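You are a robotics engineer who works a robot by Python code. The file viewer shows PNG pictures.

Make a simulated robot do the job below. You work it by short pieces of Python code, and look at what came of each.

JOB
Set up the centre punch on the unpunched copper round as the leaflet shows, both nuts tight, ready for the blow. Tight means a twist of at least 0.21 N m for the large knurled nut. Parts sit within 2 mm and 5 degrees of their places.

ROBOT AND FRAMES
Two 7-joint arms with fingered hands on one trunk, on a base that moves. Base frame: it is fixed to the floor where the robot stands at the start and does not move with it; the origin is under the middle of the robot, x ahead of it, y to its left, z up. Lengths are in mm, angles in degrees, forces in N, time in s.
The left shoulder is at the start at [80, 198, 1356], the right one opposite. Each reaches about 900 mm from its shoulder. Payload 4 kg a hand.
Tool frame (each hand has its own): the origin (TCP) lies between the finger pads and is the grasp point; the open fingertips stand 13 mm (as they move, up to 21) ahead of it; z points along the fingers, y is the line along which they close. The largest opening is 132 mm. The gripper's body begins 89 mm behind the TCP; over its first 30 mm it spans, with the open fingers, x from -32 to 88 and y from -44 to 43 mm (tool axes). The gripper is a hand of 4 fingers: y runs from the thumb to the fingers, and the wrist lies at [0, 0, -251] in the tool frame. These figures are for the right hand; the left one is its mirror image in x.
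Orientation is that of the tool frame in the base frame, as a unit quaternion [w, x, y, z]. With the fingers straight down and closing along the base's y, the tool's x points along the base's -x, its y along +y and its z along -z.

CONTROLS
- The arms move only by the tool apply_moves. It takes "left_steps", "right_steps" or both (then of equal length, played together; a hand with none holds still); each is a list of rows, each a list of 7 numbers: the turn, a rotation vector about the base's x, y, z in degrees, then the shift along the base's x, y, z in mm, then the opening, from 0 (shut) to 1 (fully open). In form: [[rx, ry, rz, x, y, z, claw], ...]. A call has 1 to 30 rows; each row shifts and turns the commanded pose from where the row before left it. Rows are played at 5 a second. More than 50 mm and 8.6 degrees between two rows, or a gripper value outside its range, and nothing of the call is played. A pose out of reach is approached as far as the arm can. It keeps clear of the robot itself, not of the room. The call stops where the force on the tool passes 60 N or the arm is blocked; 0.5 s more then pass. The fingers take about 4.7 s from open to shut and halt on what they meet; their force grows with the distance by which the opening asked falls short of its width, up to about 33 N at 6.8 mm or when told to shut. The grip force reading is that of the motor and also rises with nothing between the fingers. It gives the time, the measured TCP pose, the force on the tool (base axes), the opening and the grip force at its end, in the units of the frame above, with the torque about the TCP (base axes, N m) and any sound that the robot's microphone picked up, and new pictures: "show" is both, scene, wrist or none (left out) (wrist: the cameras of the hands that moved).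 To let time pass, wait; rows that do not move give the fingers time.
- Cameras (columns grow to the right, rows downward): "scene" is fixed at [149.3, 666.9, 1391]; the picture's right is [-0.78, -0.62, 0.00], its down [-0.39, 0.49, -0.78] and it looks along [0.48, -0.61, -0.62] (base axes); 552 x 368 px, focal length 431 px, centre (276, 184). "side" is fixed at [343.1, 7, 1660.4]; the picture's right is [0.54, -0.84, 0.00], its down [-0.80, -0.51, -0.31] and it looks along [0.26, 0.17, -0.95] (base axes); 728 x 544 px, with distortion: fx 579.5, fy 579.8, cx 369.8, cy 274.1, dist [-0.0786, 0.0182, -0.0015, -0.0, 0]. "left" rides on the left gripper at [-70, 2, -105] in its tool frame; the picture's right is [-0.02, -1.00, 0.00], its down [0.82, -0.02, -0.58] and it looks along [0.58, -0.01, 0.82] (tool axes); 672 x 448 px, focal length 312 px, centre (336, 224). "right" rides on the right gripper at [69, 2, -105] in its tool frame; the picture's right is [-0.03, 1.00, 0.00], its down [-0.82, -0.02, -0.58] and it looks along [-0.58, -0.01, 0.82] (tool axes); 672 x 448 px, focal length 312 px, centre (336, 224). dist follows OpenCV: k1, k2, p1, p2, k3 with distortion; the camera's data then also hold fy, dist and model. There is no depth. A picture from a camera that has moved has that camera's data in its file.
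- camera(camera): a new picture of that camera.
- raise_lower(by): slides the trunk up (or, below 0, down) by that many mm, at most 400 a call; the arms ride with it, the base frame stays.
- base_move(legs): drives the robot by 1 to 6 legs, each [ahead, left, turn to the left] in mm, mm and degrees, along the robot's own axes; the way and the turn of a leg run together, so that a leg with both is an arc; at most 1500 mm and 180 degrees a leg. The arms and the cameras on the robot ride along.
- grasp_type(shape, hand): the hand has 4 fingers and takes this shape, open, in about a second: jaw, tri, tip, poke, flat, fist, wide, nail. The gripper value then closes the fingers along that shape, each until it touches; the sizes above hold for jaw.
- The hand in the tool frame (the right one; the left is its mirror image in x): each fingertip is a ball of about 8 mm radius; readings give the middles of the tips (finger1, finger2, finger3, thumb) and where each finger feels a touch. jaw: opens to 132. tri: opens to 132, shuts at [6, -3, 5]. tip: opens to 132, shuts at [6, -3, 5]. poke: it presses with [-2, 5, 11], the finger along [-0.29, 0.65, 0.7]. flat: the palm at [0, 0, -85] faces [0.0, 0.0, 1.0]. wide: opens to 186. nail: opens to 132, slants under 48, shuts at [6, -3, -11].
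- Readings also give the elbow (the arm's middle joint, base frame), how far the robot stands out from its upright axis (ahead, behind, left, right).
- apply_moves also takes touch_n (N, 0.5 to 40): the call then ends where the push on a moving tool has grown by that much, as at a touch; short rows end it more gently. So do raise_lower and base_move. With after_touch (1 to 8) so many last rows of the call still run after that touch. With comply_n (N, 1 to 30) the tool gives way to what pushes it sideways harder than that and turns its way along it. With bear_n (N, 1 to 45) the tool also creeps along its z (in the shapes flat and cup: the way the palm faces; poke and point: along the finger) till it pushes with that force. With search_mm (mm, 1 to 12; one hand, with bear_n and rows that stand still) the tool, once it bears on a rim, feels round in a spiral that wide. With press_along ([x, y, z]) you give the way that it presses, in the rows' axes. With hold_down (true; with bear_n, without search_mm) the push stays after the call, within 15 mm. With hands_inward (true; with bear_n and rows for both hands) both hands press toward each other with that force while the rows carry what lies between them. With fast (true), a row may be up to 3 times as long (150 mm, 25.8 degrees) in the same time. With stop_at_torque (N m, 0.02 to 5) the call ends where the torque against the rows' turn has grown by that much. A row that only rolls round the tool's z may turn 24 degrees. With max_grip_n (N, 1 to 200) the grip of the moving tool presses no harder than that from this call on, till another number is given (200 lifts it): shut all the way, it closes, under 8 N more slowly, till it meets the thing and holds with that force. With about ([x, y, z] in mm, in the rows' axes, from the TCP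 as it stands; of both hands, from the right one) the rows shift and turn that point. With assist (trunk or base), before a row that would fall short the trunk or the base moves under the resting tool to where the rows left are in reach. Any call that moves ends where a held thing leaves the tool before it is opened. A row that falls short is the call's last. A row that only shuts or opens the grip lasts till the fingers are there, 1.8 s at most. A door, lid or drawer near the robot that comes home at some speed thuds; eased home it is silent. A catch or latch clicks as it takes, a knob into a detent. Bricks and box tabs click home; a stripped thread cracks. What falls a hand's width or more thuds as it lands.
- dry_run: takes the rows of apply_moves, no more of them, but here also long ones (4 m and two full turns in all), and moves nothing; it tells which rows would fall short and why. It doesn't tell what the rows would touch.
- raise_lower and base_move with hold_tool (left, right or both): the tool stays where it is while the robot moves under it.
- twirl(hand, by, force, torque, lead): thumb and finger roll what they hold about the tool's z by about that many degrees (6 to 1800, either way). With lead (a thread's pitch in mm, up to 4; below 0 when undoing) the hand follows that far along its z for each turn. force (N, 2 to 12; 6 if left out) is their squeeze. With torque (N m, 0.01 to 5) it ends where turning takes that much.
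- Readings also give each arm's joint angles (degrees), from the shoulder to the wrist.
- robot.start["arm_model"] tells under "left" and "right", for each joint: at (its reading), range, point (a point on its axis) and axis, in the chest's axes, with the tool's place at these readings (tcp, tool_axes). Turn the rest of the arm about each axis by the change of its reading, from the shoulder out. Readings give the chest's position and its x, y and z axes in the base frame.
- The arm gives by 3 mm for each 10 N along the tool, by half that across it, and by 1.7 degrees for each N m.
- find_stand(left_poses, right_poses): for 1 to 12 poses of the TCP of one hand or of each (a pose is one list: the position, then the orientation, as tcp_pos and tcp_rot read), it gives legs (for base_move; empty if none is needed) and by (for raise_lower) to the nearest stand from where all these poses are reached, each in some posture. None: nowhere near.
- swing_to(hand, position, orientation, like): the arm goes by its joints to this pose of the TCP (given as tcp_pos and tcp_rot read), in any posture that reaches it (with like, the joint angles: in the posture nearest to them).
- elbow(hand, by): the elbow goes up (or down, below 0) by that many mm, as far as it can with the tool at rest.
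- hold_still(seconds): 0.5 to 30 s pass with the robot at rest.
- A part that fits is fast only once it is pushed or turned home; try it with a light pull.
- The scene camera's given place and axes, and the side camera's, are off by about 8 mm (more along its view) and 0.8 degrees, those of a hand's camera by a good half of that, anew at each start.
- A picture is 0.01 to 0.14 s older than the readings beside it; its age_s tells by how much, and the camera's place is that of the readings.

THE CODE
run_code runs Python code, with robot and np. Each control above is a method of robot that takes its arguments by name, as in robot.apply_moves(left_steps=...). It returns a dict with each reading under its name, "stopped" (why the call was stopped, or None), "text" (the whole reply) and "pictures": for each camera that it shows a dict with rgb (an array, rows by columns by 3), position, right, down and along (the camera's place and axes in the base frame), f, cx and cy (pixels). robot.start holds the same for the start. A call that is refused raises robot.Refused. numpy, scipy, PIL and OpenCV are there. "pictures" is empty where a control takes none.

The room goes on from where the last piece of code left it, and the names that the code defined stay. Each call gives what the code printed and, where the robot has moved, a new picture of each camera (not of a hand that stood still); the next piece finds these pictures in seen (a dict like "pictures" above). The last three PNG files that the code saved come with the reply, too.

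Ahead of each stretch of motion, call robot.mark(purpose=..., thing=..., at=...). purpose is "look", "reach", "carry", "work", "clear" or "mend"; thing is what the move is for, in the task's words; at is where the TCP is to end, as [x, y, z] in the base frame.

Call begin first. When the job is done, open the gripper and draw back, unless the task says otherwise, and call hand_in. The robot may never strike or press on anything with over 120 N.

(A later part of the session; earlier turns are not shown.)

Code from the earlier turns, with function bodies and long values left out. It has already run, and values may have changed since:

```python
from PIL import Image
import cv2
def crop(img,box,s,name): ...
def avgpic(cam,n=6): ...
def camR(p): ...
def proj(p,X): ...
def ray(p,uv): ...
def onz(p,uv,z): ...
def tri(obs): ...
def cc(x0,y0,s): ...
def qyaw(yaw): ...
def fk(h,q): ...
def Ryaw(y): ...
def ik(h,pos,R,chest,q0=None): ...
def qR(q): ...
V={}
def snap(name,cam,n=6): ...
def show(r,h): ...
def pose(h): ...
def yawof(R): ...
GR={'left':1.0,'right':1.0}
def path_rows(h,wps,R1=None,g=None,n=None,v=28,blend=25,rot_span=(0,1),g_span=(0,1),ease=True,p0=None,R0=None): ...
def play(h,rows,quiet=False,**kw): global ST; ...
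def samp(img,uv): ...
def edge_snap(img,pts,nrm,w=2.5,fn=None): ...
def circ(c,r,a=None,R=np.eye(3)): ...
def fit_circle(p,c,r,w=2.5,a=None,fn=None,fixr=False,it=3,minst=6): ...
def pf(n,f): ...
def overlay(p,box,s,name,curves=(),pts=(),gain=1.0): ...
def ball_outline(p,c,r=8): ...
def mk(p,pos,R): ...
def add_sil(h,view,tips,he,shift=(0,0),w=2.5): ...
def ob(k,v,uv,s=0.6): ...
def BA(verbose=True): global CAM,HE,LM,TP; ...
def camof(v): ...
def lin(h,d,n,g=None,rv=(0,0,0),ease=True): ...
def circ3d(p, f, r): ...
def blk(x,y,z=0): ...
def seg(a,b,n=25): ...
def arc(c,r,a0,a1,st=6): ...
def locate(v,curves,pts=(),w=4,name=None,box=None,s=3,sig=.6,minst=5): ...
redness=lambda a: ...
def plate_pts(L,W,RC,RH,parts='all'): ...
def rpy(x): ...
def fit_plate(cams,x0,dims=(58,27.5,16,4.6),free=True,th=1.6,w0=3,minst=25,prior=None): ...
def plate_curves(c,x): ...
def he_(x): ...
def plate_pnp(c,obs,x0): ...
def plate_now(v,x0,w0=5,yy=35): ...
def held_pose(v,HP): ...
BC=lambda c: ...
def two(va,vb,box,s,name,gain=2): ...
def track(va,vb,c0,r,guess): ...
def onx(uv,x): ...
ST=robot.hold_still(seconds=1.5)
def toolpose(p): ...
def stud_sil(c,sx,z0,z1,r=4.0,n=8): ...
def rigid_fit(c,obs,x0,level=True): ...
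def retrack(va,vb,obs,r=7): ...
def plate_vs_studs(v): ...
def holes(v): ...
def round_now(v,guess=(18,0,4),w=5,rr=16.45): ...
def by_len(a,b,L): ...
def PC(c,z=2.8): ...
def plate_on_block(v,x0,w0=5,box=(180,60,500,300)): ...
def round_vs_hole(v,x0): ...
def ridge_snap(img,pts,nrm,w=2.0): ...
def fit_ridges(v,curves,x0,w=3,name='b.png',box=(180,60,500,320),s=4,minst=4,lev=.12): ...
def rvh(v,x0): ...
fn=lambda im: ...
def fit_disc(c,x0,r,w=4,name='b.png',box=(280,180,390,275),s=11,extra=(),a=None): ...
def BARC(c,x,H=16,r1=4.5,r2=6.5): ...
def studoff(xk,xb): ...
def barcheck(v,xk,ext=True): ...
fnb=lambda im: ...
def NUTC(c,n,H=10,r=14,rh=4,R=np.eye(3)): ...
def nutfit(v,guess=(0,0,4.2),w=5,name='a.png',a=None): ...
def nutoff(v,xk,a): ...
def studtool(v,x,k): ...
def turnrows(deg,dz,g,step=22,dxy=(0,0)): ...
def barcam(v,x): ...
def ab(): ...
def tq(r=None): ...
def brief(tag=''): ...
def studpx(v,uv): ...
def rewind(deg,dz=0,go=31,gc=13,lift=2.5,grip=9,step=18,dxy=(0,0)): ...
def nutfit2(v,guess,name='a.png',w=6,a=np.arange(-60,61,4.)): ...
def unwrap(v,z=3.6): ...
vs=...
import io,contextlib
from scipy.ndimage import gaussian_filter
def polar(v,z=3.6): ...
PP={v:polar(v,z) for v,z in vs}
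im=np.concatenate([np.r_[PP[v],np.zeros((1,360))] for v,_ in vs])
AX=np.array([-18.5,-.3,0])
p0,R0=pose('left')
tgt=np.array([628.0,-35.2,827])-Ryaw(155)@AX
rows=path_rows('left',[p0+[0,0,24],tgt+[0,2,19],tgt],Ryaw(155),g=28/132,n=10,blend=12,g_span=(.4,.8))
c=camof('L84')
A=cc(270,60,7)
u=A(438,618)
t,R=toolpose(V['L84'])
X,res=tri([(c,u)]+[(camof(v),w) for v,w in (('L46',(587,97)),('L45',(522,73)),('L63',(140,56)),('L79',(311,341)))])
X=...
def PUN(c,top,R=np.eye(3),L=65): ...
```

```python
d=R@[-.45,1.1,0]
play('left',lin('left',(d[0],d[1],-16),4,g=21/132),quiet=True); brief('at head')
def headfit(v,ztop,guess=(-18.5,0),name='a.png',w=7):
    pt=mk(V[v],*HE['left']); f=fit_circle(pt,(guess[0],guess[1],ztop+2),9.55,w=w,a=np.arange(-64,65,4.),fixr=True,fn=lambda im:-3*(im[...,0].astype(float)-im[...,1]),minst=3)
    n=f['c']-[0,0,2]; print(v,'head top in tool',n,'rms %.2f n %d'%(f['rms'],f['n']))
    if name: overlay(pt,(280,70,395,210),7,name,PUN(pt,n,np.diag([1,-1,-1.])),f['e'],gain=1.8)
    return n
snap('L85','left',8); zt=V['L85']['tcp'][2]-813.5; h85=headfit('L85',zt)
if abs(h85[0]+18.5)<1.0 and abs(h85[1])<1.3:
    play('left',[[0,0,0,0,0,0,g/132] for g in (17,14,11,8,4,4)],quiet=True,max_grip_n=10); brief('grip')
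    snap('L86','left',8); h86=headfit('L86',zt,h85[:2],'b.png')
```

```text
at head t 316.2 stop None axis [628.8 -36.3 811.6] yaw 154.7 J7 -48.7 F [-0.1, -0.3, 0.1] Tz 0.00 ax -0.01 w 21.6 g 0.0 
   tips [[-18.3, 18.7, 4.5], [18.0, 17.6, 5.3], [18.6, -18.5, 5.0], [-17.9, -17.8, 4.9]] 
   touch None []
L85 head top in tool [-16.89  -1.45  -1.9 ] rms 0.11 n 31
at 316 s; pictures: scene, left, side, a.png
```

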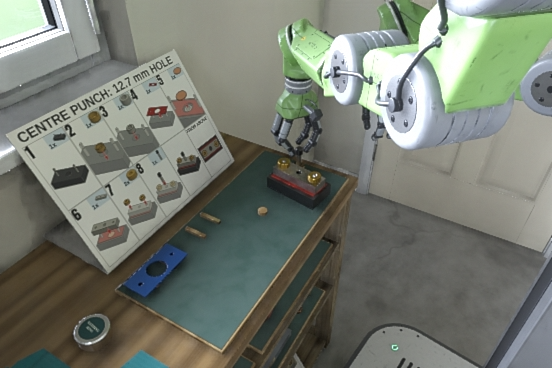

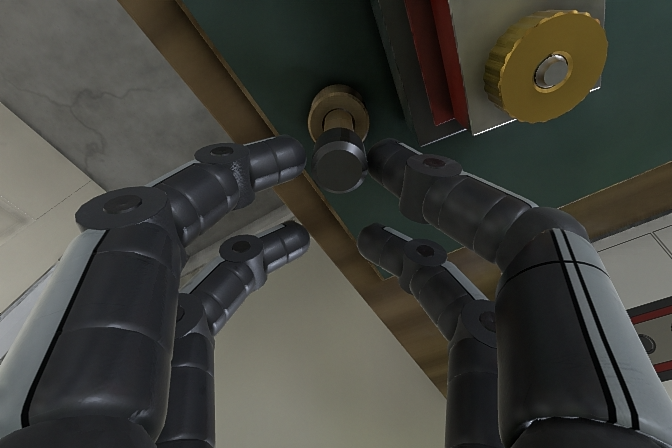

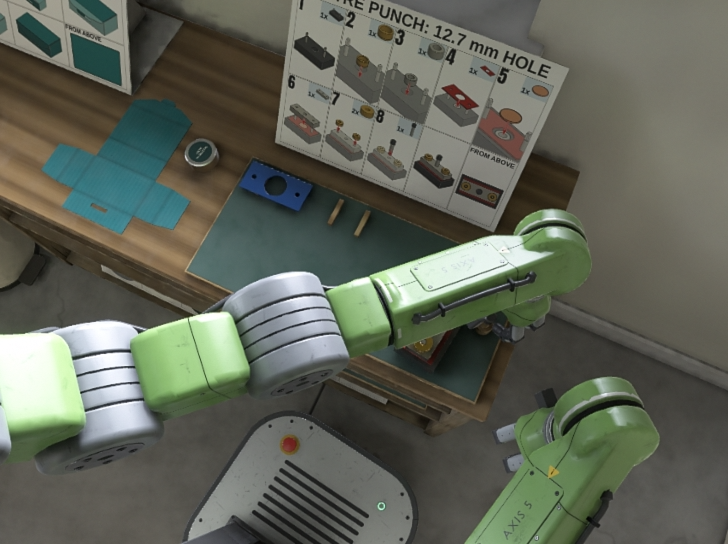

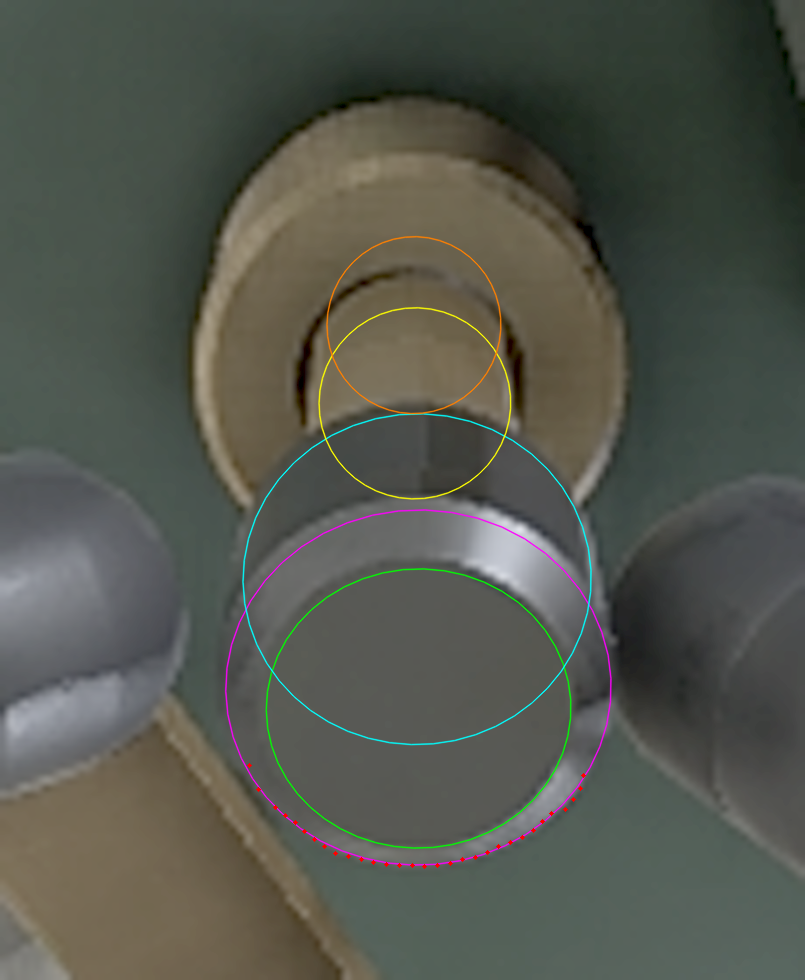

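```python
d=R@[.35,-.75,0]
play('left',[[0,0,0,float(d[0]),float(d[1]),0,21/132]]+[[0,0,0,0,0,0,g/132] for g in (18,15,12,9,5,3,3)],quiet=True,max_grip_n=10); brief('grip')
snap('L86','left',8); h86=headfit('L86',-3.3,(-18,-.5),'b.png')
snap('R32','right',8); crop(V['R32']['rgb'],(280,280,400,420),7,'c.png')
```

```text
grip t 318.2 stop None axis [629.8 -34.9 811.3] yaw 154.7 J7 -48.8 F [0.5, 0.2, -0.7] Tz 0.01 ax 0.02 w 15.1 g 9.7 
   tips [[-18.2, 13.9, 4.8], [18.2, 6.6, 1.0], [17.4, -5.4, 0.8], [-17.8, -14.8, 5.8]] 
   touch [[-17.4, 8.8, 5.1], None, None, [-17.6, -9.9, 5.3]] []
L86 head top in tool [-18.53  -0.95  -3.3 ] rms 0.07 n 33
at 318 s; pictures: scene, left, side, b.png, c.png
```

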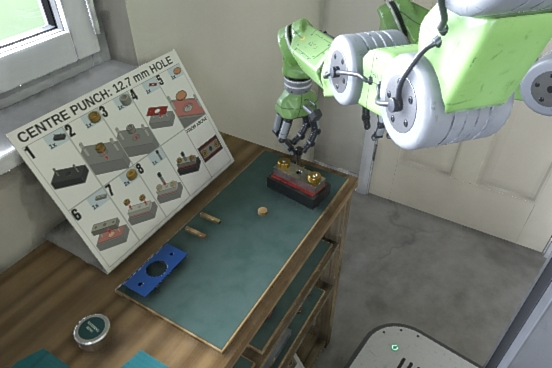

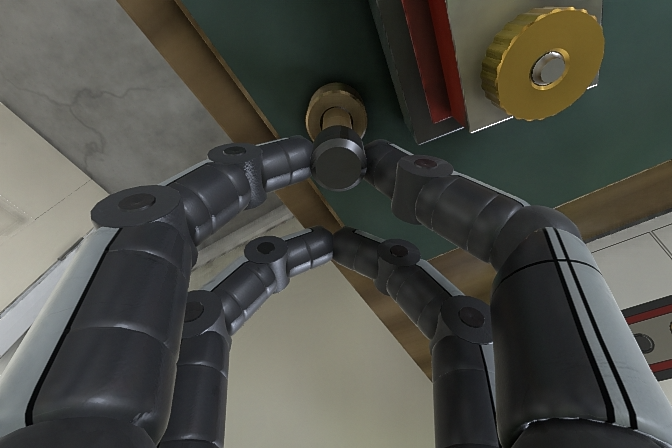

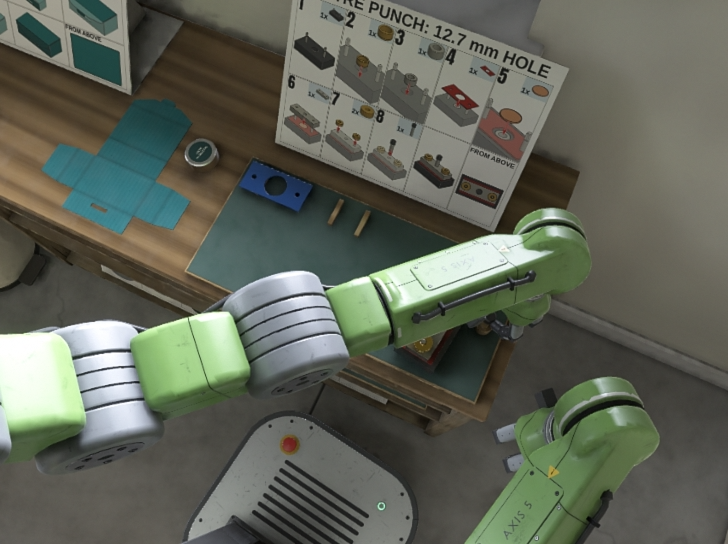

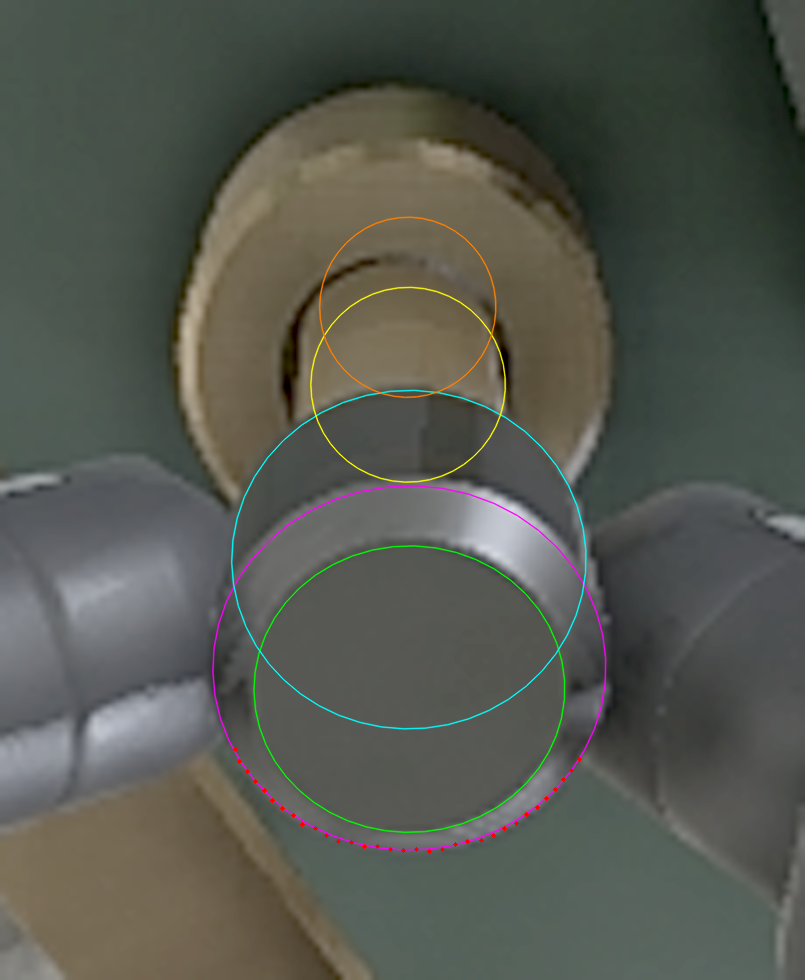

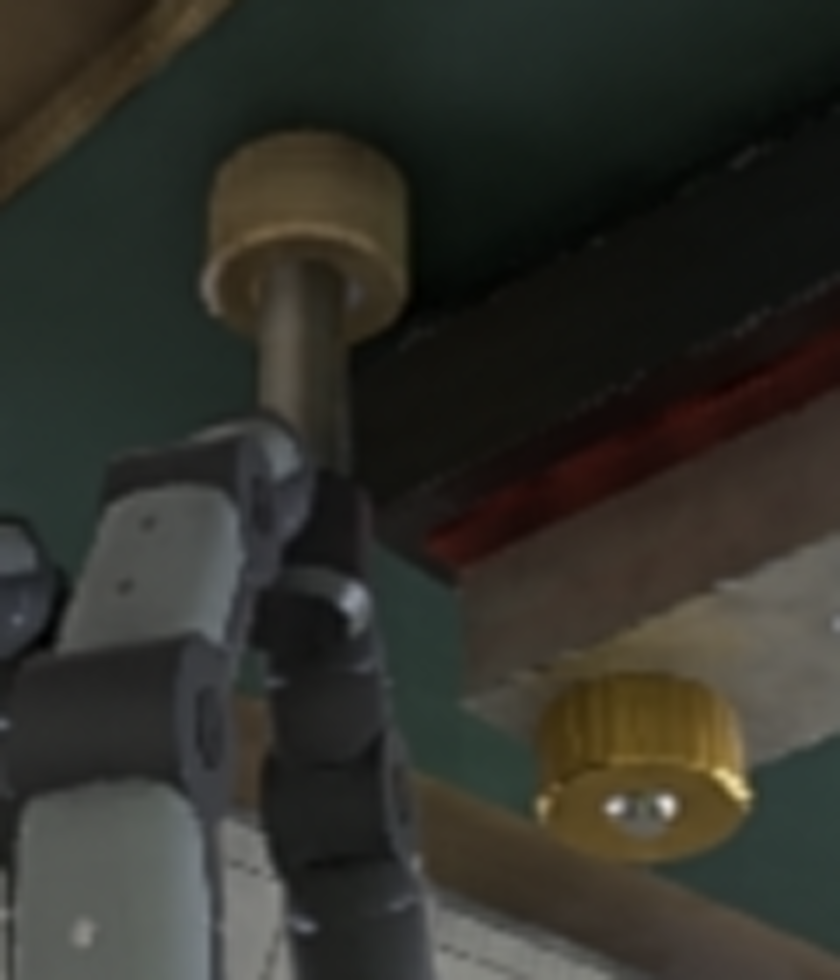

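```python
TIP=np.array([-18.6,.2,62]); p0,R0=pose('left'); g=GR['left']
tgt=np.array([582.3,30.7,875])-R0@(TIP*[1,1,0])
robot.mark(purpose='carry',thing='centre punch',at=[float(tgt[0]),float(tgt[1]),846.])
play('left',[[0,0,0,0,0,k,g] for k in (2.5,4.5,6,7,7,5)],quiet=True); brief('out')
snap('L87','left',8); h87=headfit('L87',-3.3,h86[:2],'b.png')
snap('R33','right',8); crop(V['R33']['rgb'],(280,280,400,448),6,'c.png')
```

```text
out t 319.7 stop None axis [628.6 -35.  842.9] yaw 154.8 J7 -46.2 F [0.4, 0.0, -0.2] Tz 0.00 ax 0.00 w 15.0 g 10.1 
   tips [[-18.2, 13.9, 4.8], [18.2, 6.6, 1.0], [17.4, -5.4, 0.8], [-17.8, -14.8, 5.8]] 
   touch [[-17.9, 9.2, 4.9], None, None, [-17.9, -10.8, 5.3]] []
L87 head top in tool [-18.54  -1.    -3.3 ] rms 0.12 n 16
at 320 s; pictures: scene, left, side, b.png, c.png
```

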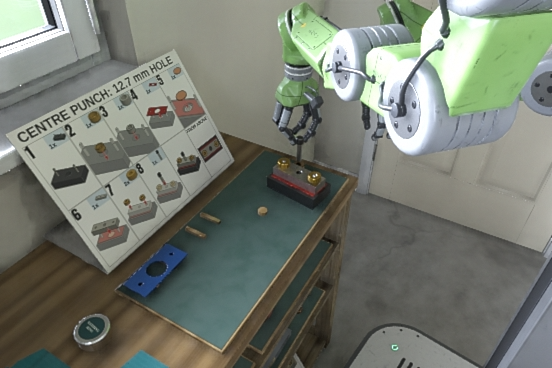

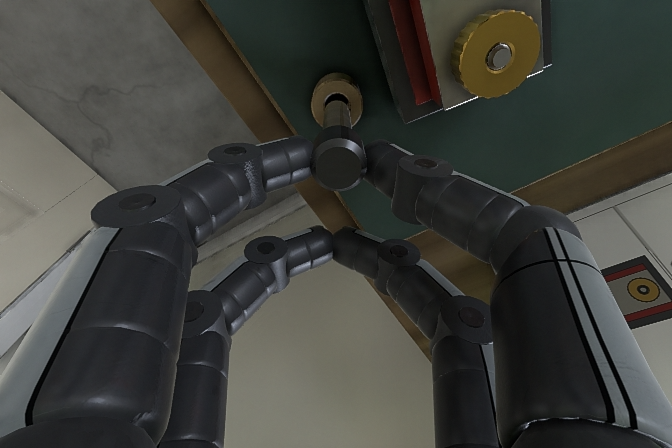

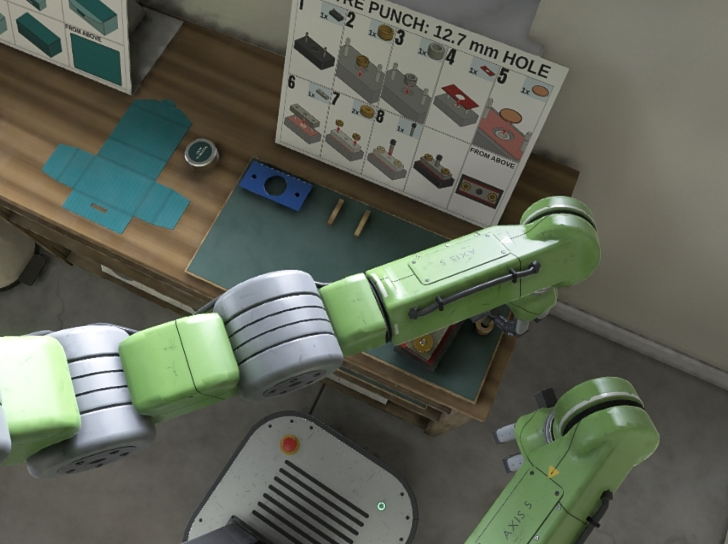

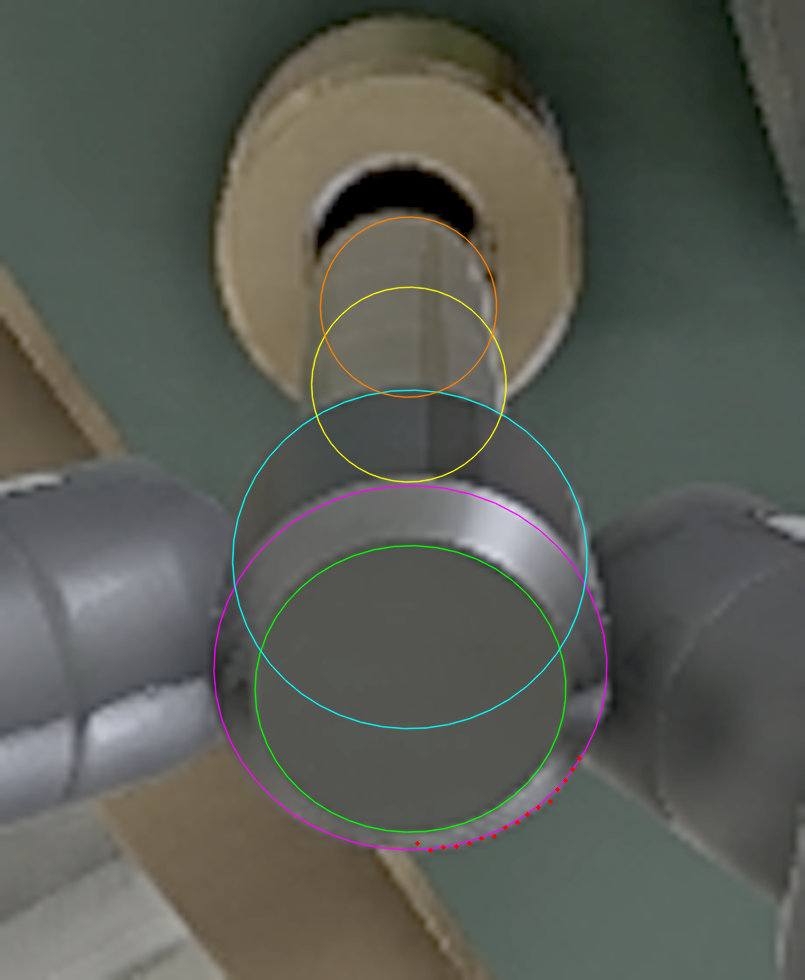

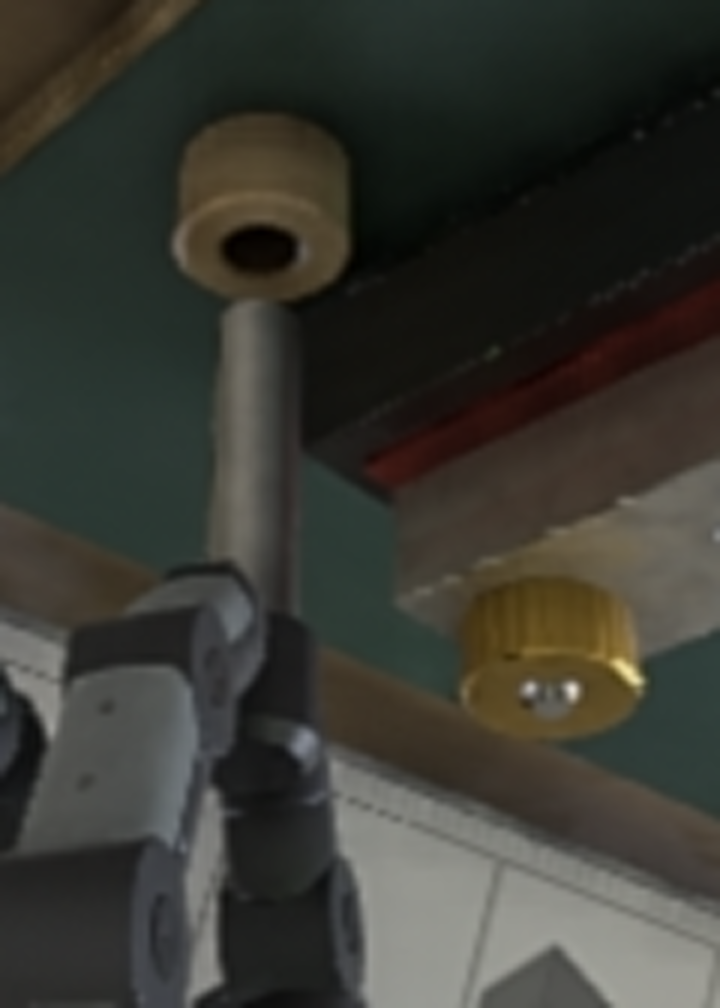

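```python
TIP=np.array([-18.9,-.4,62]); p0,R0=pose('left')
tgt=np.array([582.3,30.7,872])-R0@(TIP*[1,1,0])
rows=path_rows('left',[p0+[-2,3,42],tgt+[3,-4,14],tgt+[.3,-.4,0]],None,n=11,blend=20)
play('left',rows,quiet=True); brief('over hole')
snap('L88','left',8); c=camof('L88'); t,R=toolpose(V['L88']); XB=np.array([582.2,32.4,803.6,0,0,.1])
overlay(c,(230,0,450,200),5,'b.png',BARC(c,XB,20)[:1]+BARC(c,XB,20)[3:4]+[proj(c,circ(t+R@TIP,6.35))],gain=1.5)
snap('R34','right',8); crop(V['R34']['rgb'],(340,320,470,448),8,'c.png')
```

```text
over hole t 322.3 stop None axis [581.7  31.7 872.7] yaw 154.8 J7 -44.5 F [-0.2, -0.6, -0.3] Tz 0.01 ax -0.00 w 15.0 g 10.2 
   tips [[-18.2, 13.9, 4.8], [18.2, 6.6, 1.0], [17.4, -5.4, 0.8], [-17.8, -14.8, 5.8]] 
   touch [[-17.3, 8.7, 4.5], None, None, [-18.5, -10.0, 5.0]] []
at 322 s; pictures: scene, left, side, b.png, c.png
```

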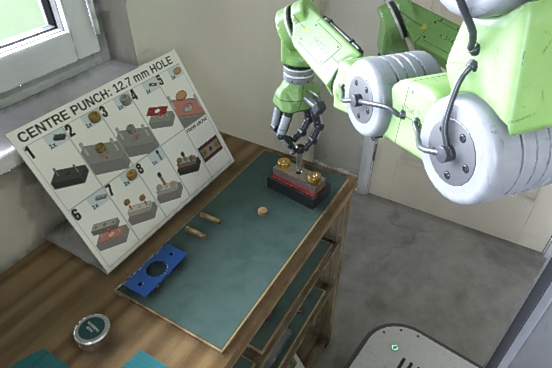

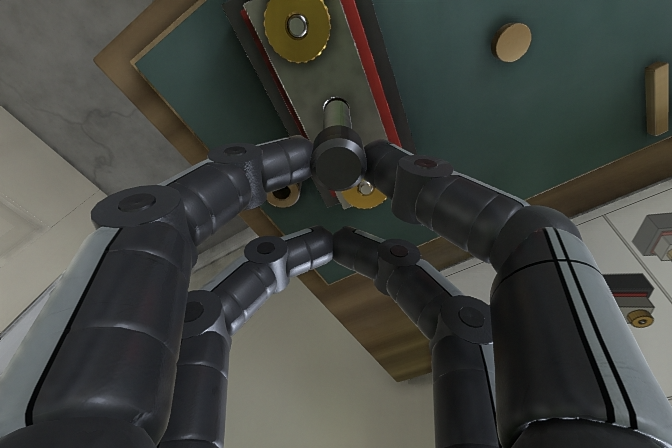

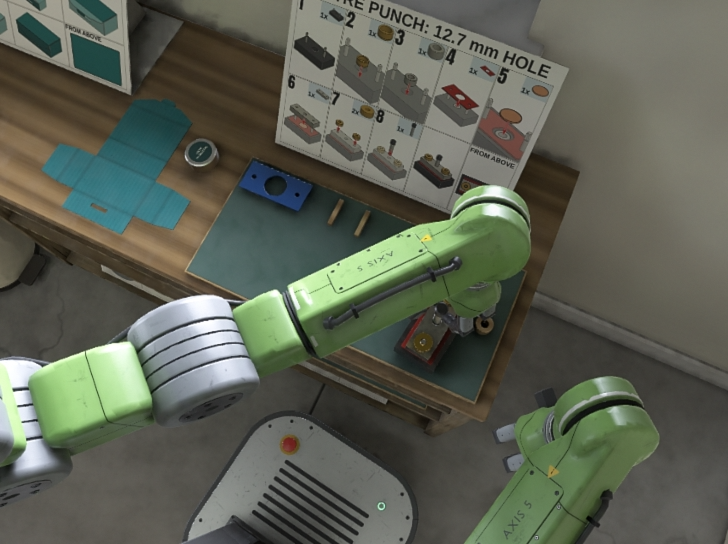

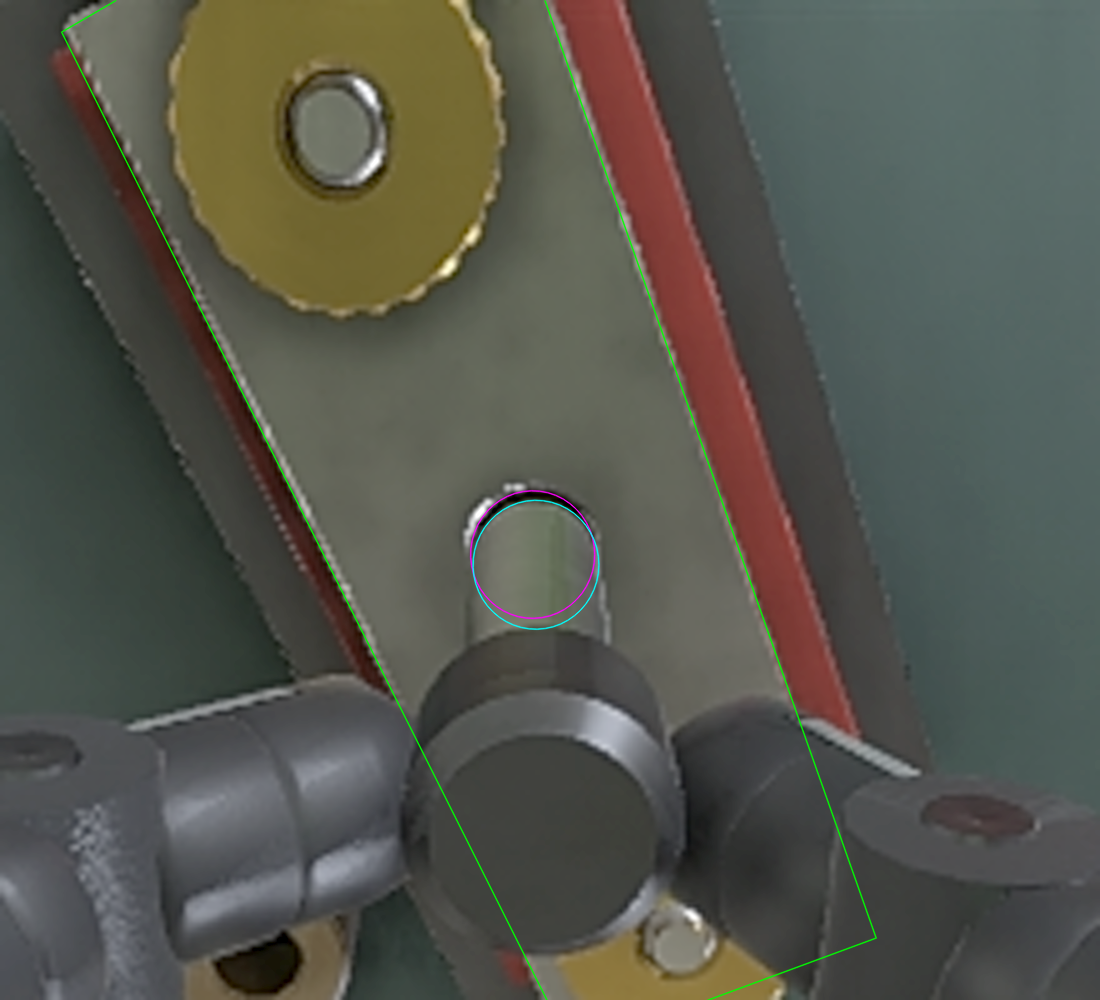

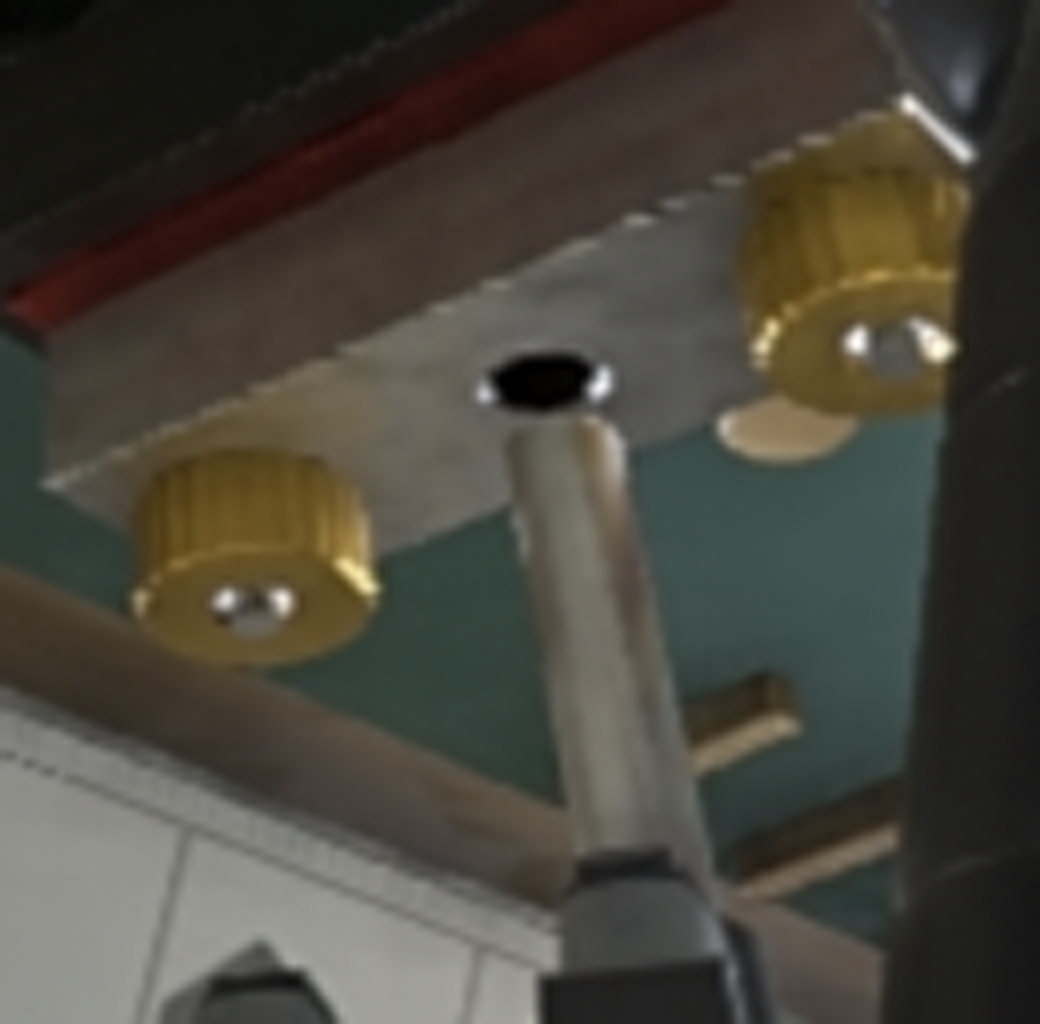

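```python
cr=camof('R34'); A=cc(230,0,5); B=cc(340,320,8)
H,r1=tri([(c,A(532.5,554)),(cr,B(544,385))]); T,r2=tri([(c,A(536,565)),(cr,B(561,440))]); print(H,r1,T,r2,'\nhole-tip',H-T,'in tool',R.T@(H-T))
S,r3=tri([(c,proj(c,t+R@[-18.6,-.95,12.7])[0]),(cr,B(640,860))]); print('shaft top',S,r3,'lean',np.degrees((S-T)[:2]/(S-T)[2]))
overlay(c,(315,88,360,133),20,'a.png',[proj(c,circ(H,6.6)),proj(c,circ(H,7.1)),proj(c,circ(T,6.35))],gain=1.5)
dv=B(544,385)-proj(cr,H)[0]
overlay(cr,(390,355,430,395),22,'b.png',[proj(cr,circ(H,6.6))+dv,proj(cr,circ(H,7.1))+dv,proj(cr,circ(T,6.35))+dv],gain=1.5)
```

```text
[581.74  32.59 805.17] [array([0. , 0.2]), array([ 0.1, -0.1])] [581.27  33.18 811.62] [array([0. , 0.2]), array([ 0.1, -0. ])] 
hole-tip [ 0.47 -0.59 -6.45] in tool [0.69 0.35 6.44]
shaft top [582.69  32.97 854.73] [array([-0.2, -3.3]), array([-1.3,  0.9])] lean [ 1.89 -0.28]
at 322 s; pictures: a.png, b.png
```

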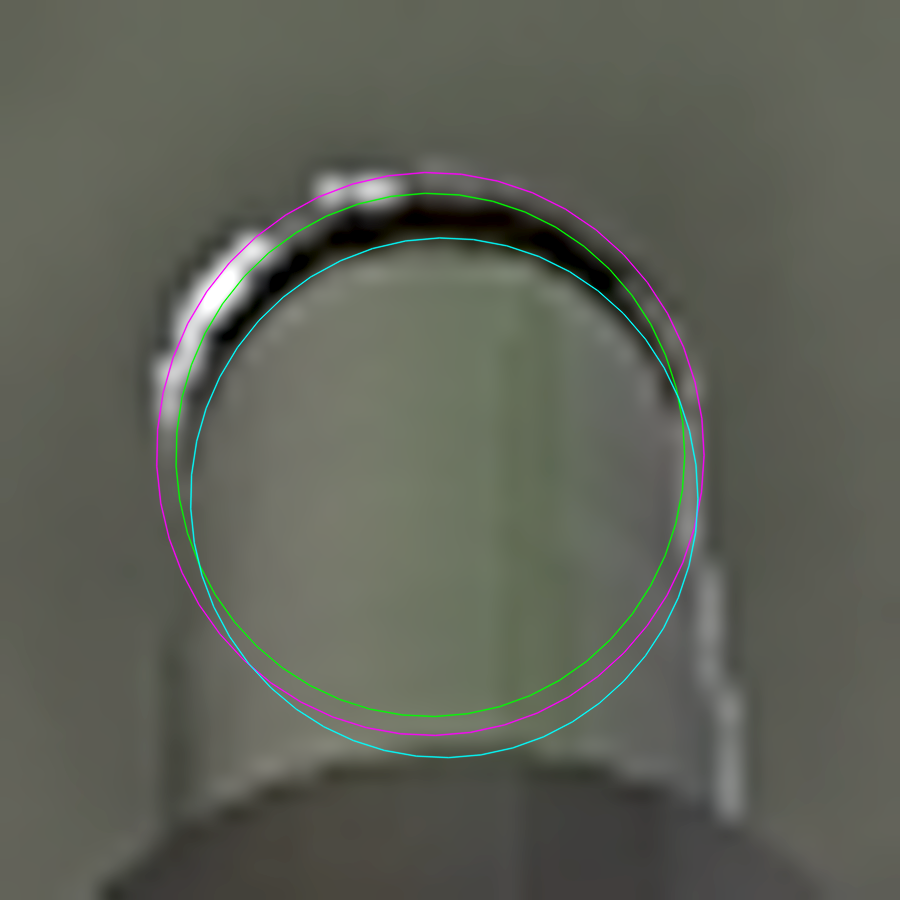

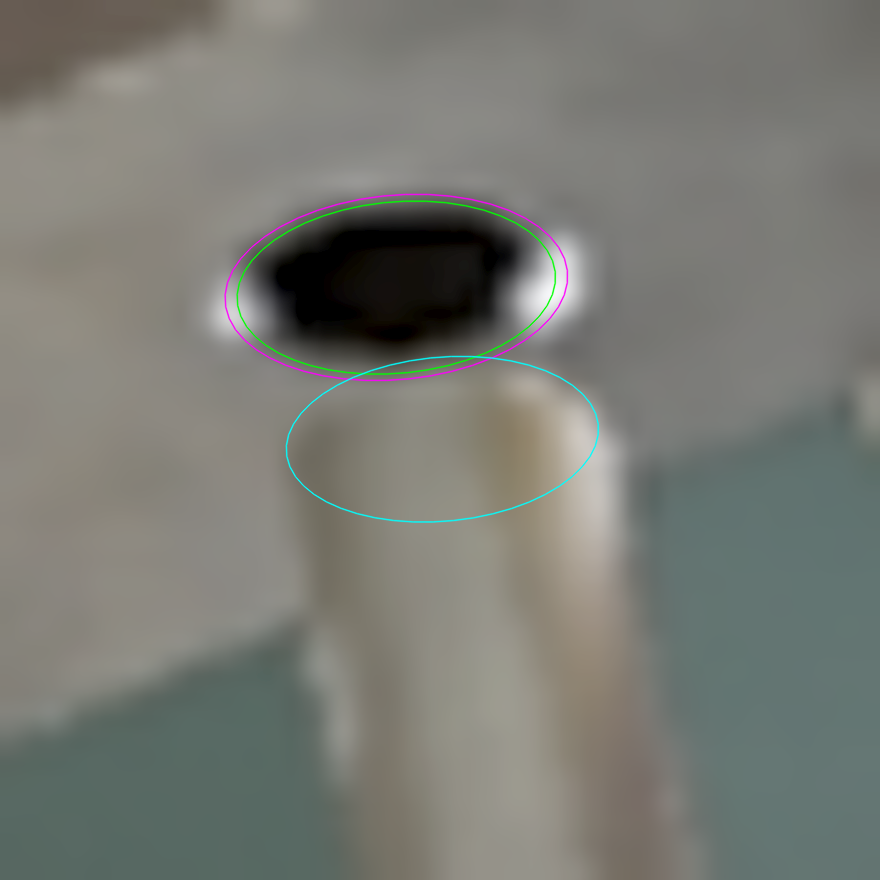

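```python
play('left',lin('left',(.2,-.3,-4.8),3),quiet=True); brief('lower')
TT=R.T@(T-t)
def tipcheck(vl,vr):
    snap(vl,'left',10); snap(vr,'right',10); c=camof(vl); cr=camof(vr); t,R=toolpose(V[vl])
    PRr=[seg((-52,19.7,0),(22,19.7,0),30),seg((-52,-19.7,0),(2,-19.7,0),25),arc([0,0,0],6.85,150,250,6)]
    x=fit_ridges(vl,PRr,[582.2,32.5,803.8,0,0,.1],w=3,name=None,lev=.03)
    f=fit_circle(c,rpy(x[3:])@[-42.3,-.55,11.7]+x[:3],13.8,w=3,a=np.arange(-110,60,4.),fn=fnb); print('near nut',f['c'],f['r'])
    Tp=t+R@TIP; print('hole - tip',x[:3]-Tp,'tool',R.T@(x[:3]-Tp))
    overlay(c,(315,88,360,133),20,'a.png',[proj(c,circ(x[:3],6.85)),proj(c,circ(Tp,6.35))],gain=1.5)
    overlay(cr,(390,350,430,390),22,'b.png',gain=1.5)
tipcheck('L89','R35')
```

```text
lower t 323.2 stop None axis [583.6  30.5 867.8] yaw 154.8 J7 -45.1 F [-0.9, -0.8, -0.2] Tz 0.00 ax -0.02 w 15.0 g 10.1 
   tips [[-18.2, 13.9, 4.8], [18.2, 6.6, 1.0], [17.4, -5.4, 0.8], [-17.8, -14.8, 5.8]] 
   touch [[-17.5, 8.8, 5.7], None, None, [-17.5, -10.1, 4.5]] []
L89 fit [581.93  32.28 804.07   0.     0.    -0.48] n 64 med px 0.10
near nut [540.74  32.33 815.77] 13.898061701265894
hole - tip [-0.92  0.24 -1.39] tool [-0.93  0.17  1.39]
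at 323 s; pictures: scene, left, side, a.png, b.png
```

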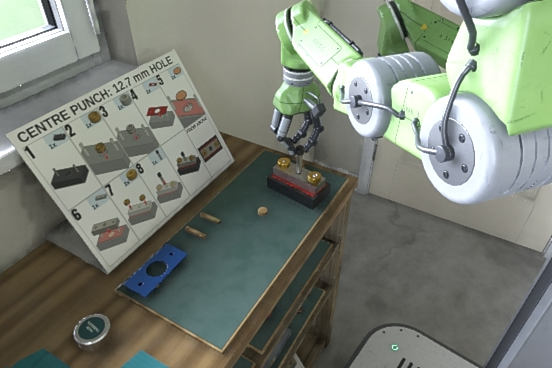

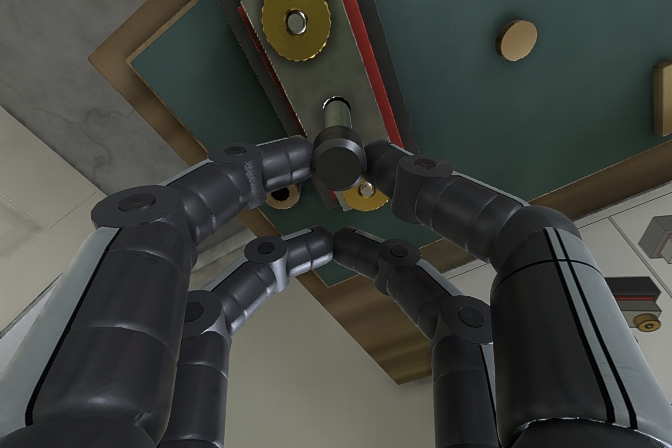

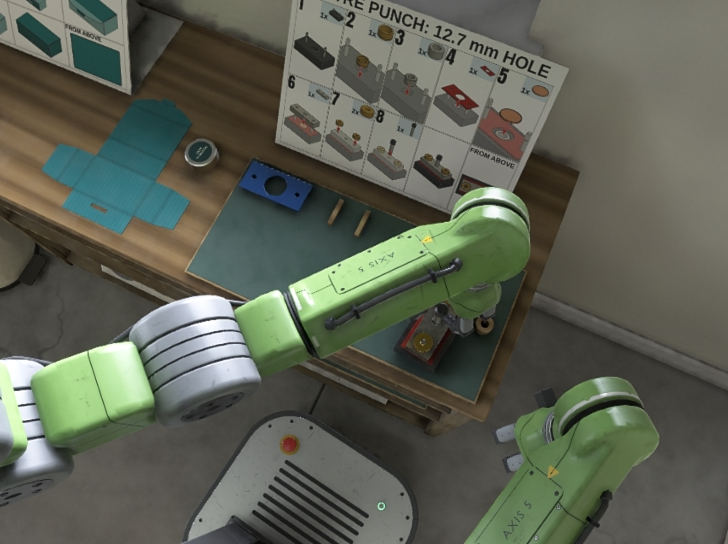

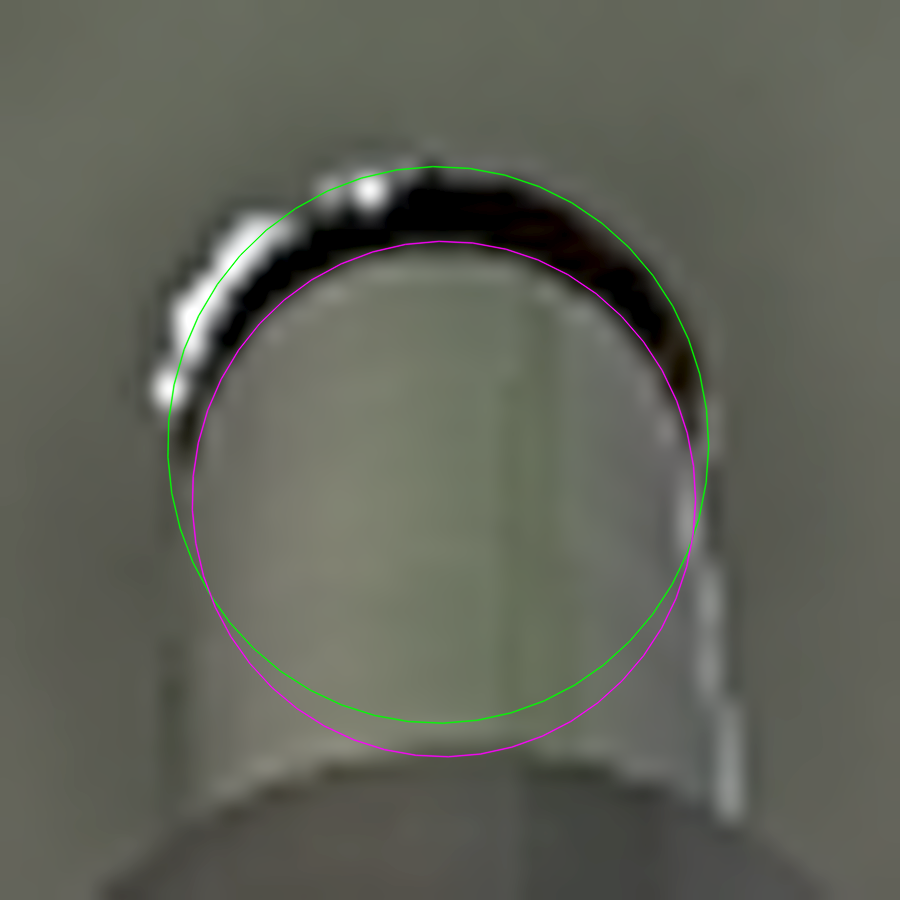

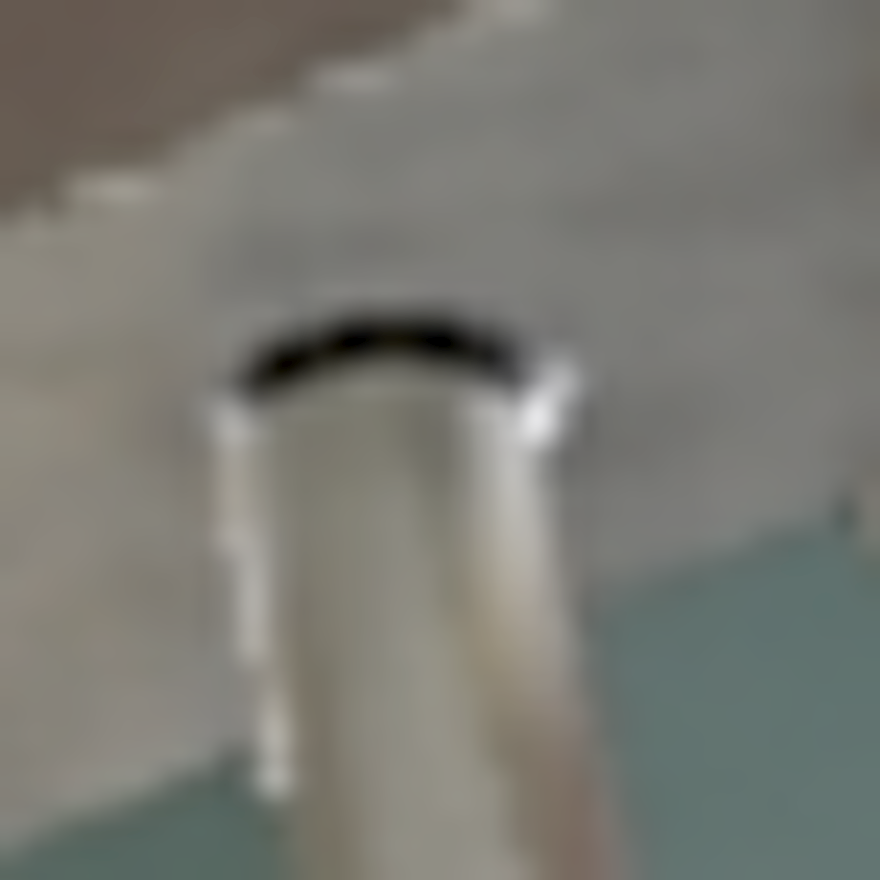

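```python
g=GR['left']
rows=[[0,0,0,-.55,.18,-.5,g],[0,0,0,0,0,-.8,g],[0,0,0,0,0,-1,g],[0,0,0,0,0,-1,g],[0,0,0,0,0,-1.2,g]]+[[0,0,0,-.03,-.04,-k,g] for k in (1.6,2.2,2.6,2.6,2.4,2,1.5,1.2,1,.9,.8,.8)]
play('left',rows,quiet=True,touch_n=2); brief('in')
snap('L90','left',8); h90=headfit('L90',-3.3,h86[:2],'b.png')
snap('R36','right',8); crop(V['R36']['rgb'],(340,320,470,448),8,'c.png')
```

```text
in t 327.2 stop stopped in row 17 (left hand): the force on the tool changed by as much as was asked; the commanded pose now lies on the row's line, as far along as the tool got axis [582.7  30.5 846.1] yaw 154.8 J7 -47.0 F [0.4, -0.9, 0.6] Tz 0.03 ax 0.02 w 15.0 g 10.3 
   tips [[-18.2, 13.9, 4.8], [18.2, 6.6, 1.0], [17.4, -5.4, 0.8], [-17.8, -14.8, 5.8]] 
   touch [[-17.5, 8.9, 4.4], None, None, [-17.7, -9.7, 5.6]] []
L90 head top in tool [-15.3   -1.37  -3.3 ] rms 0.27 n 11
at 327 s; pictures: scene, left, side, b.png, c.png
```

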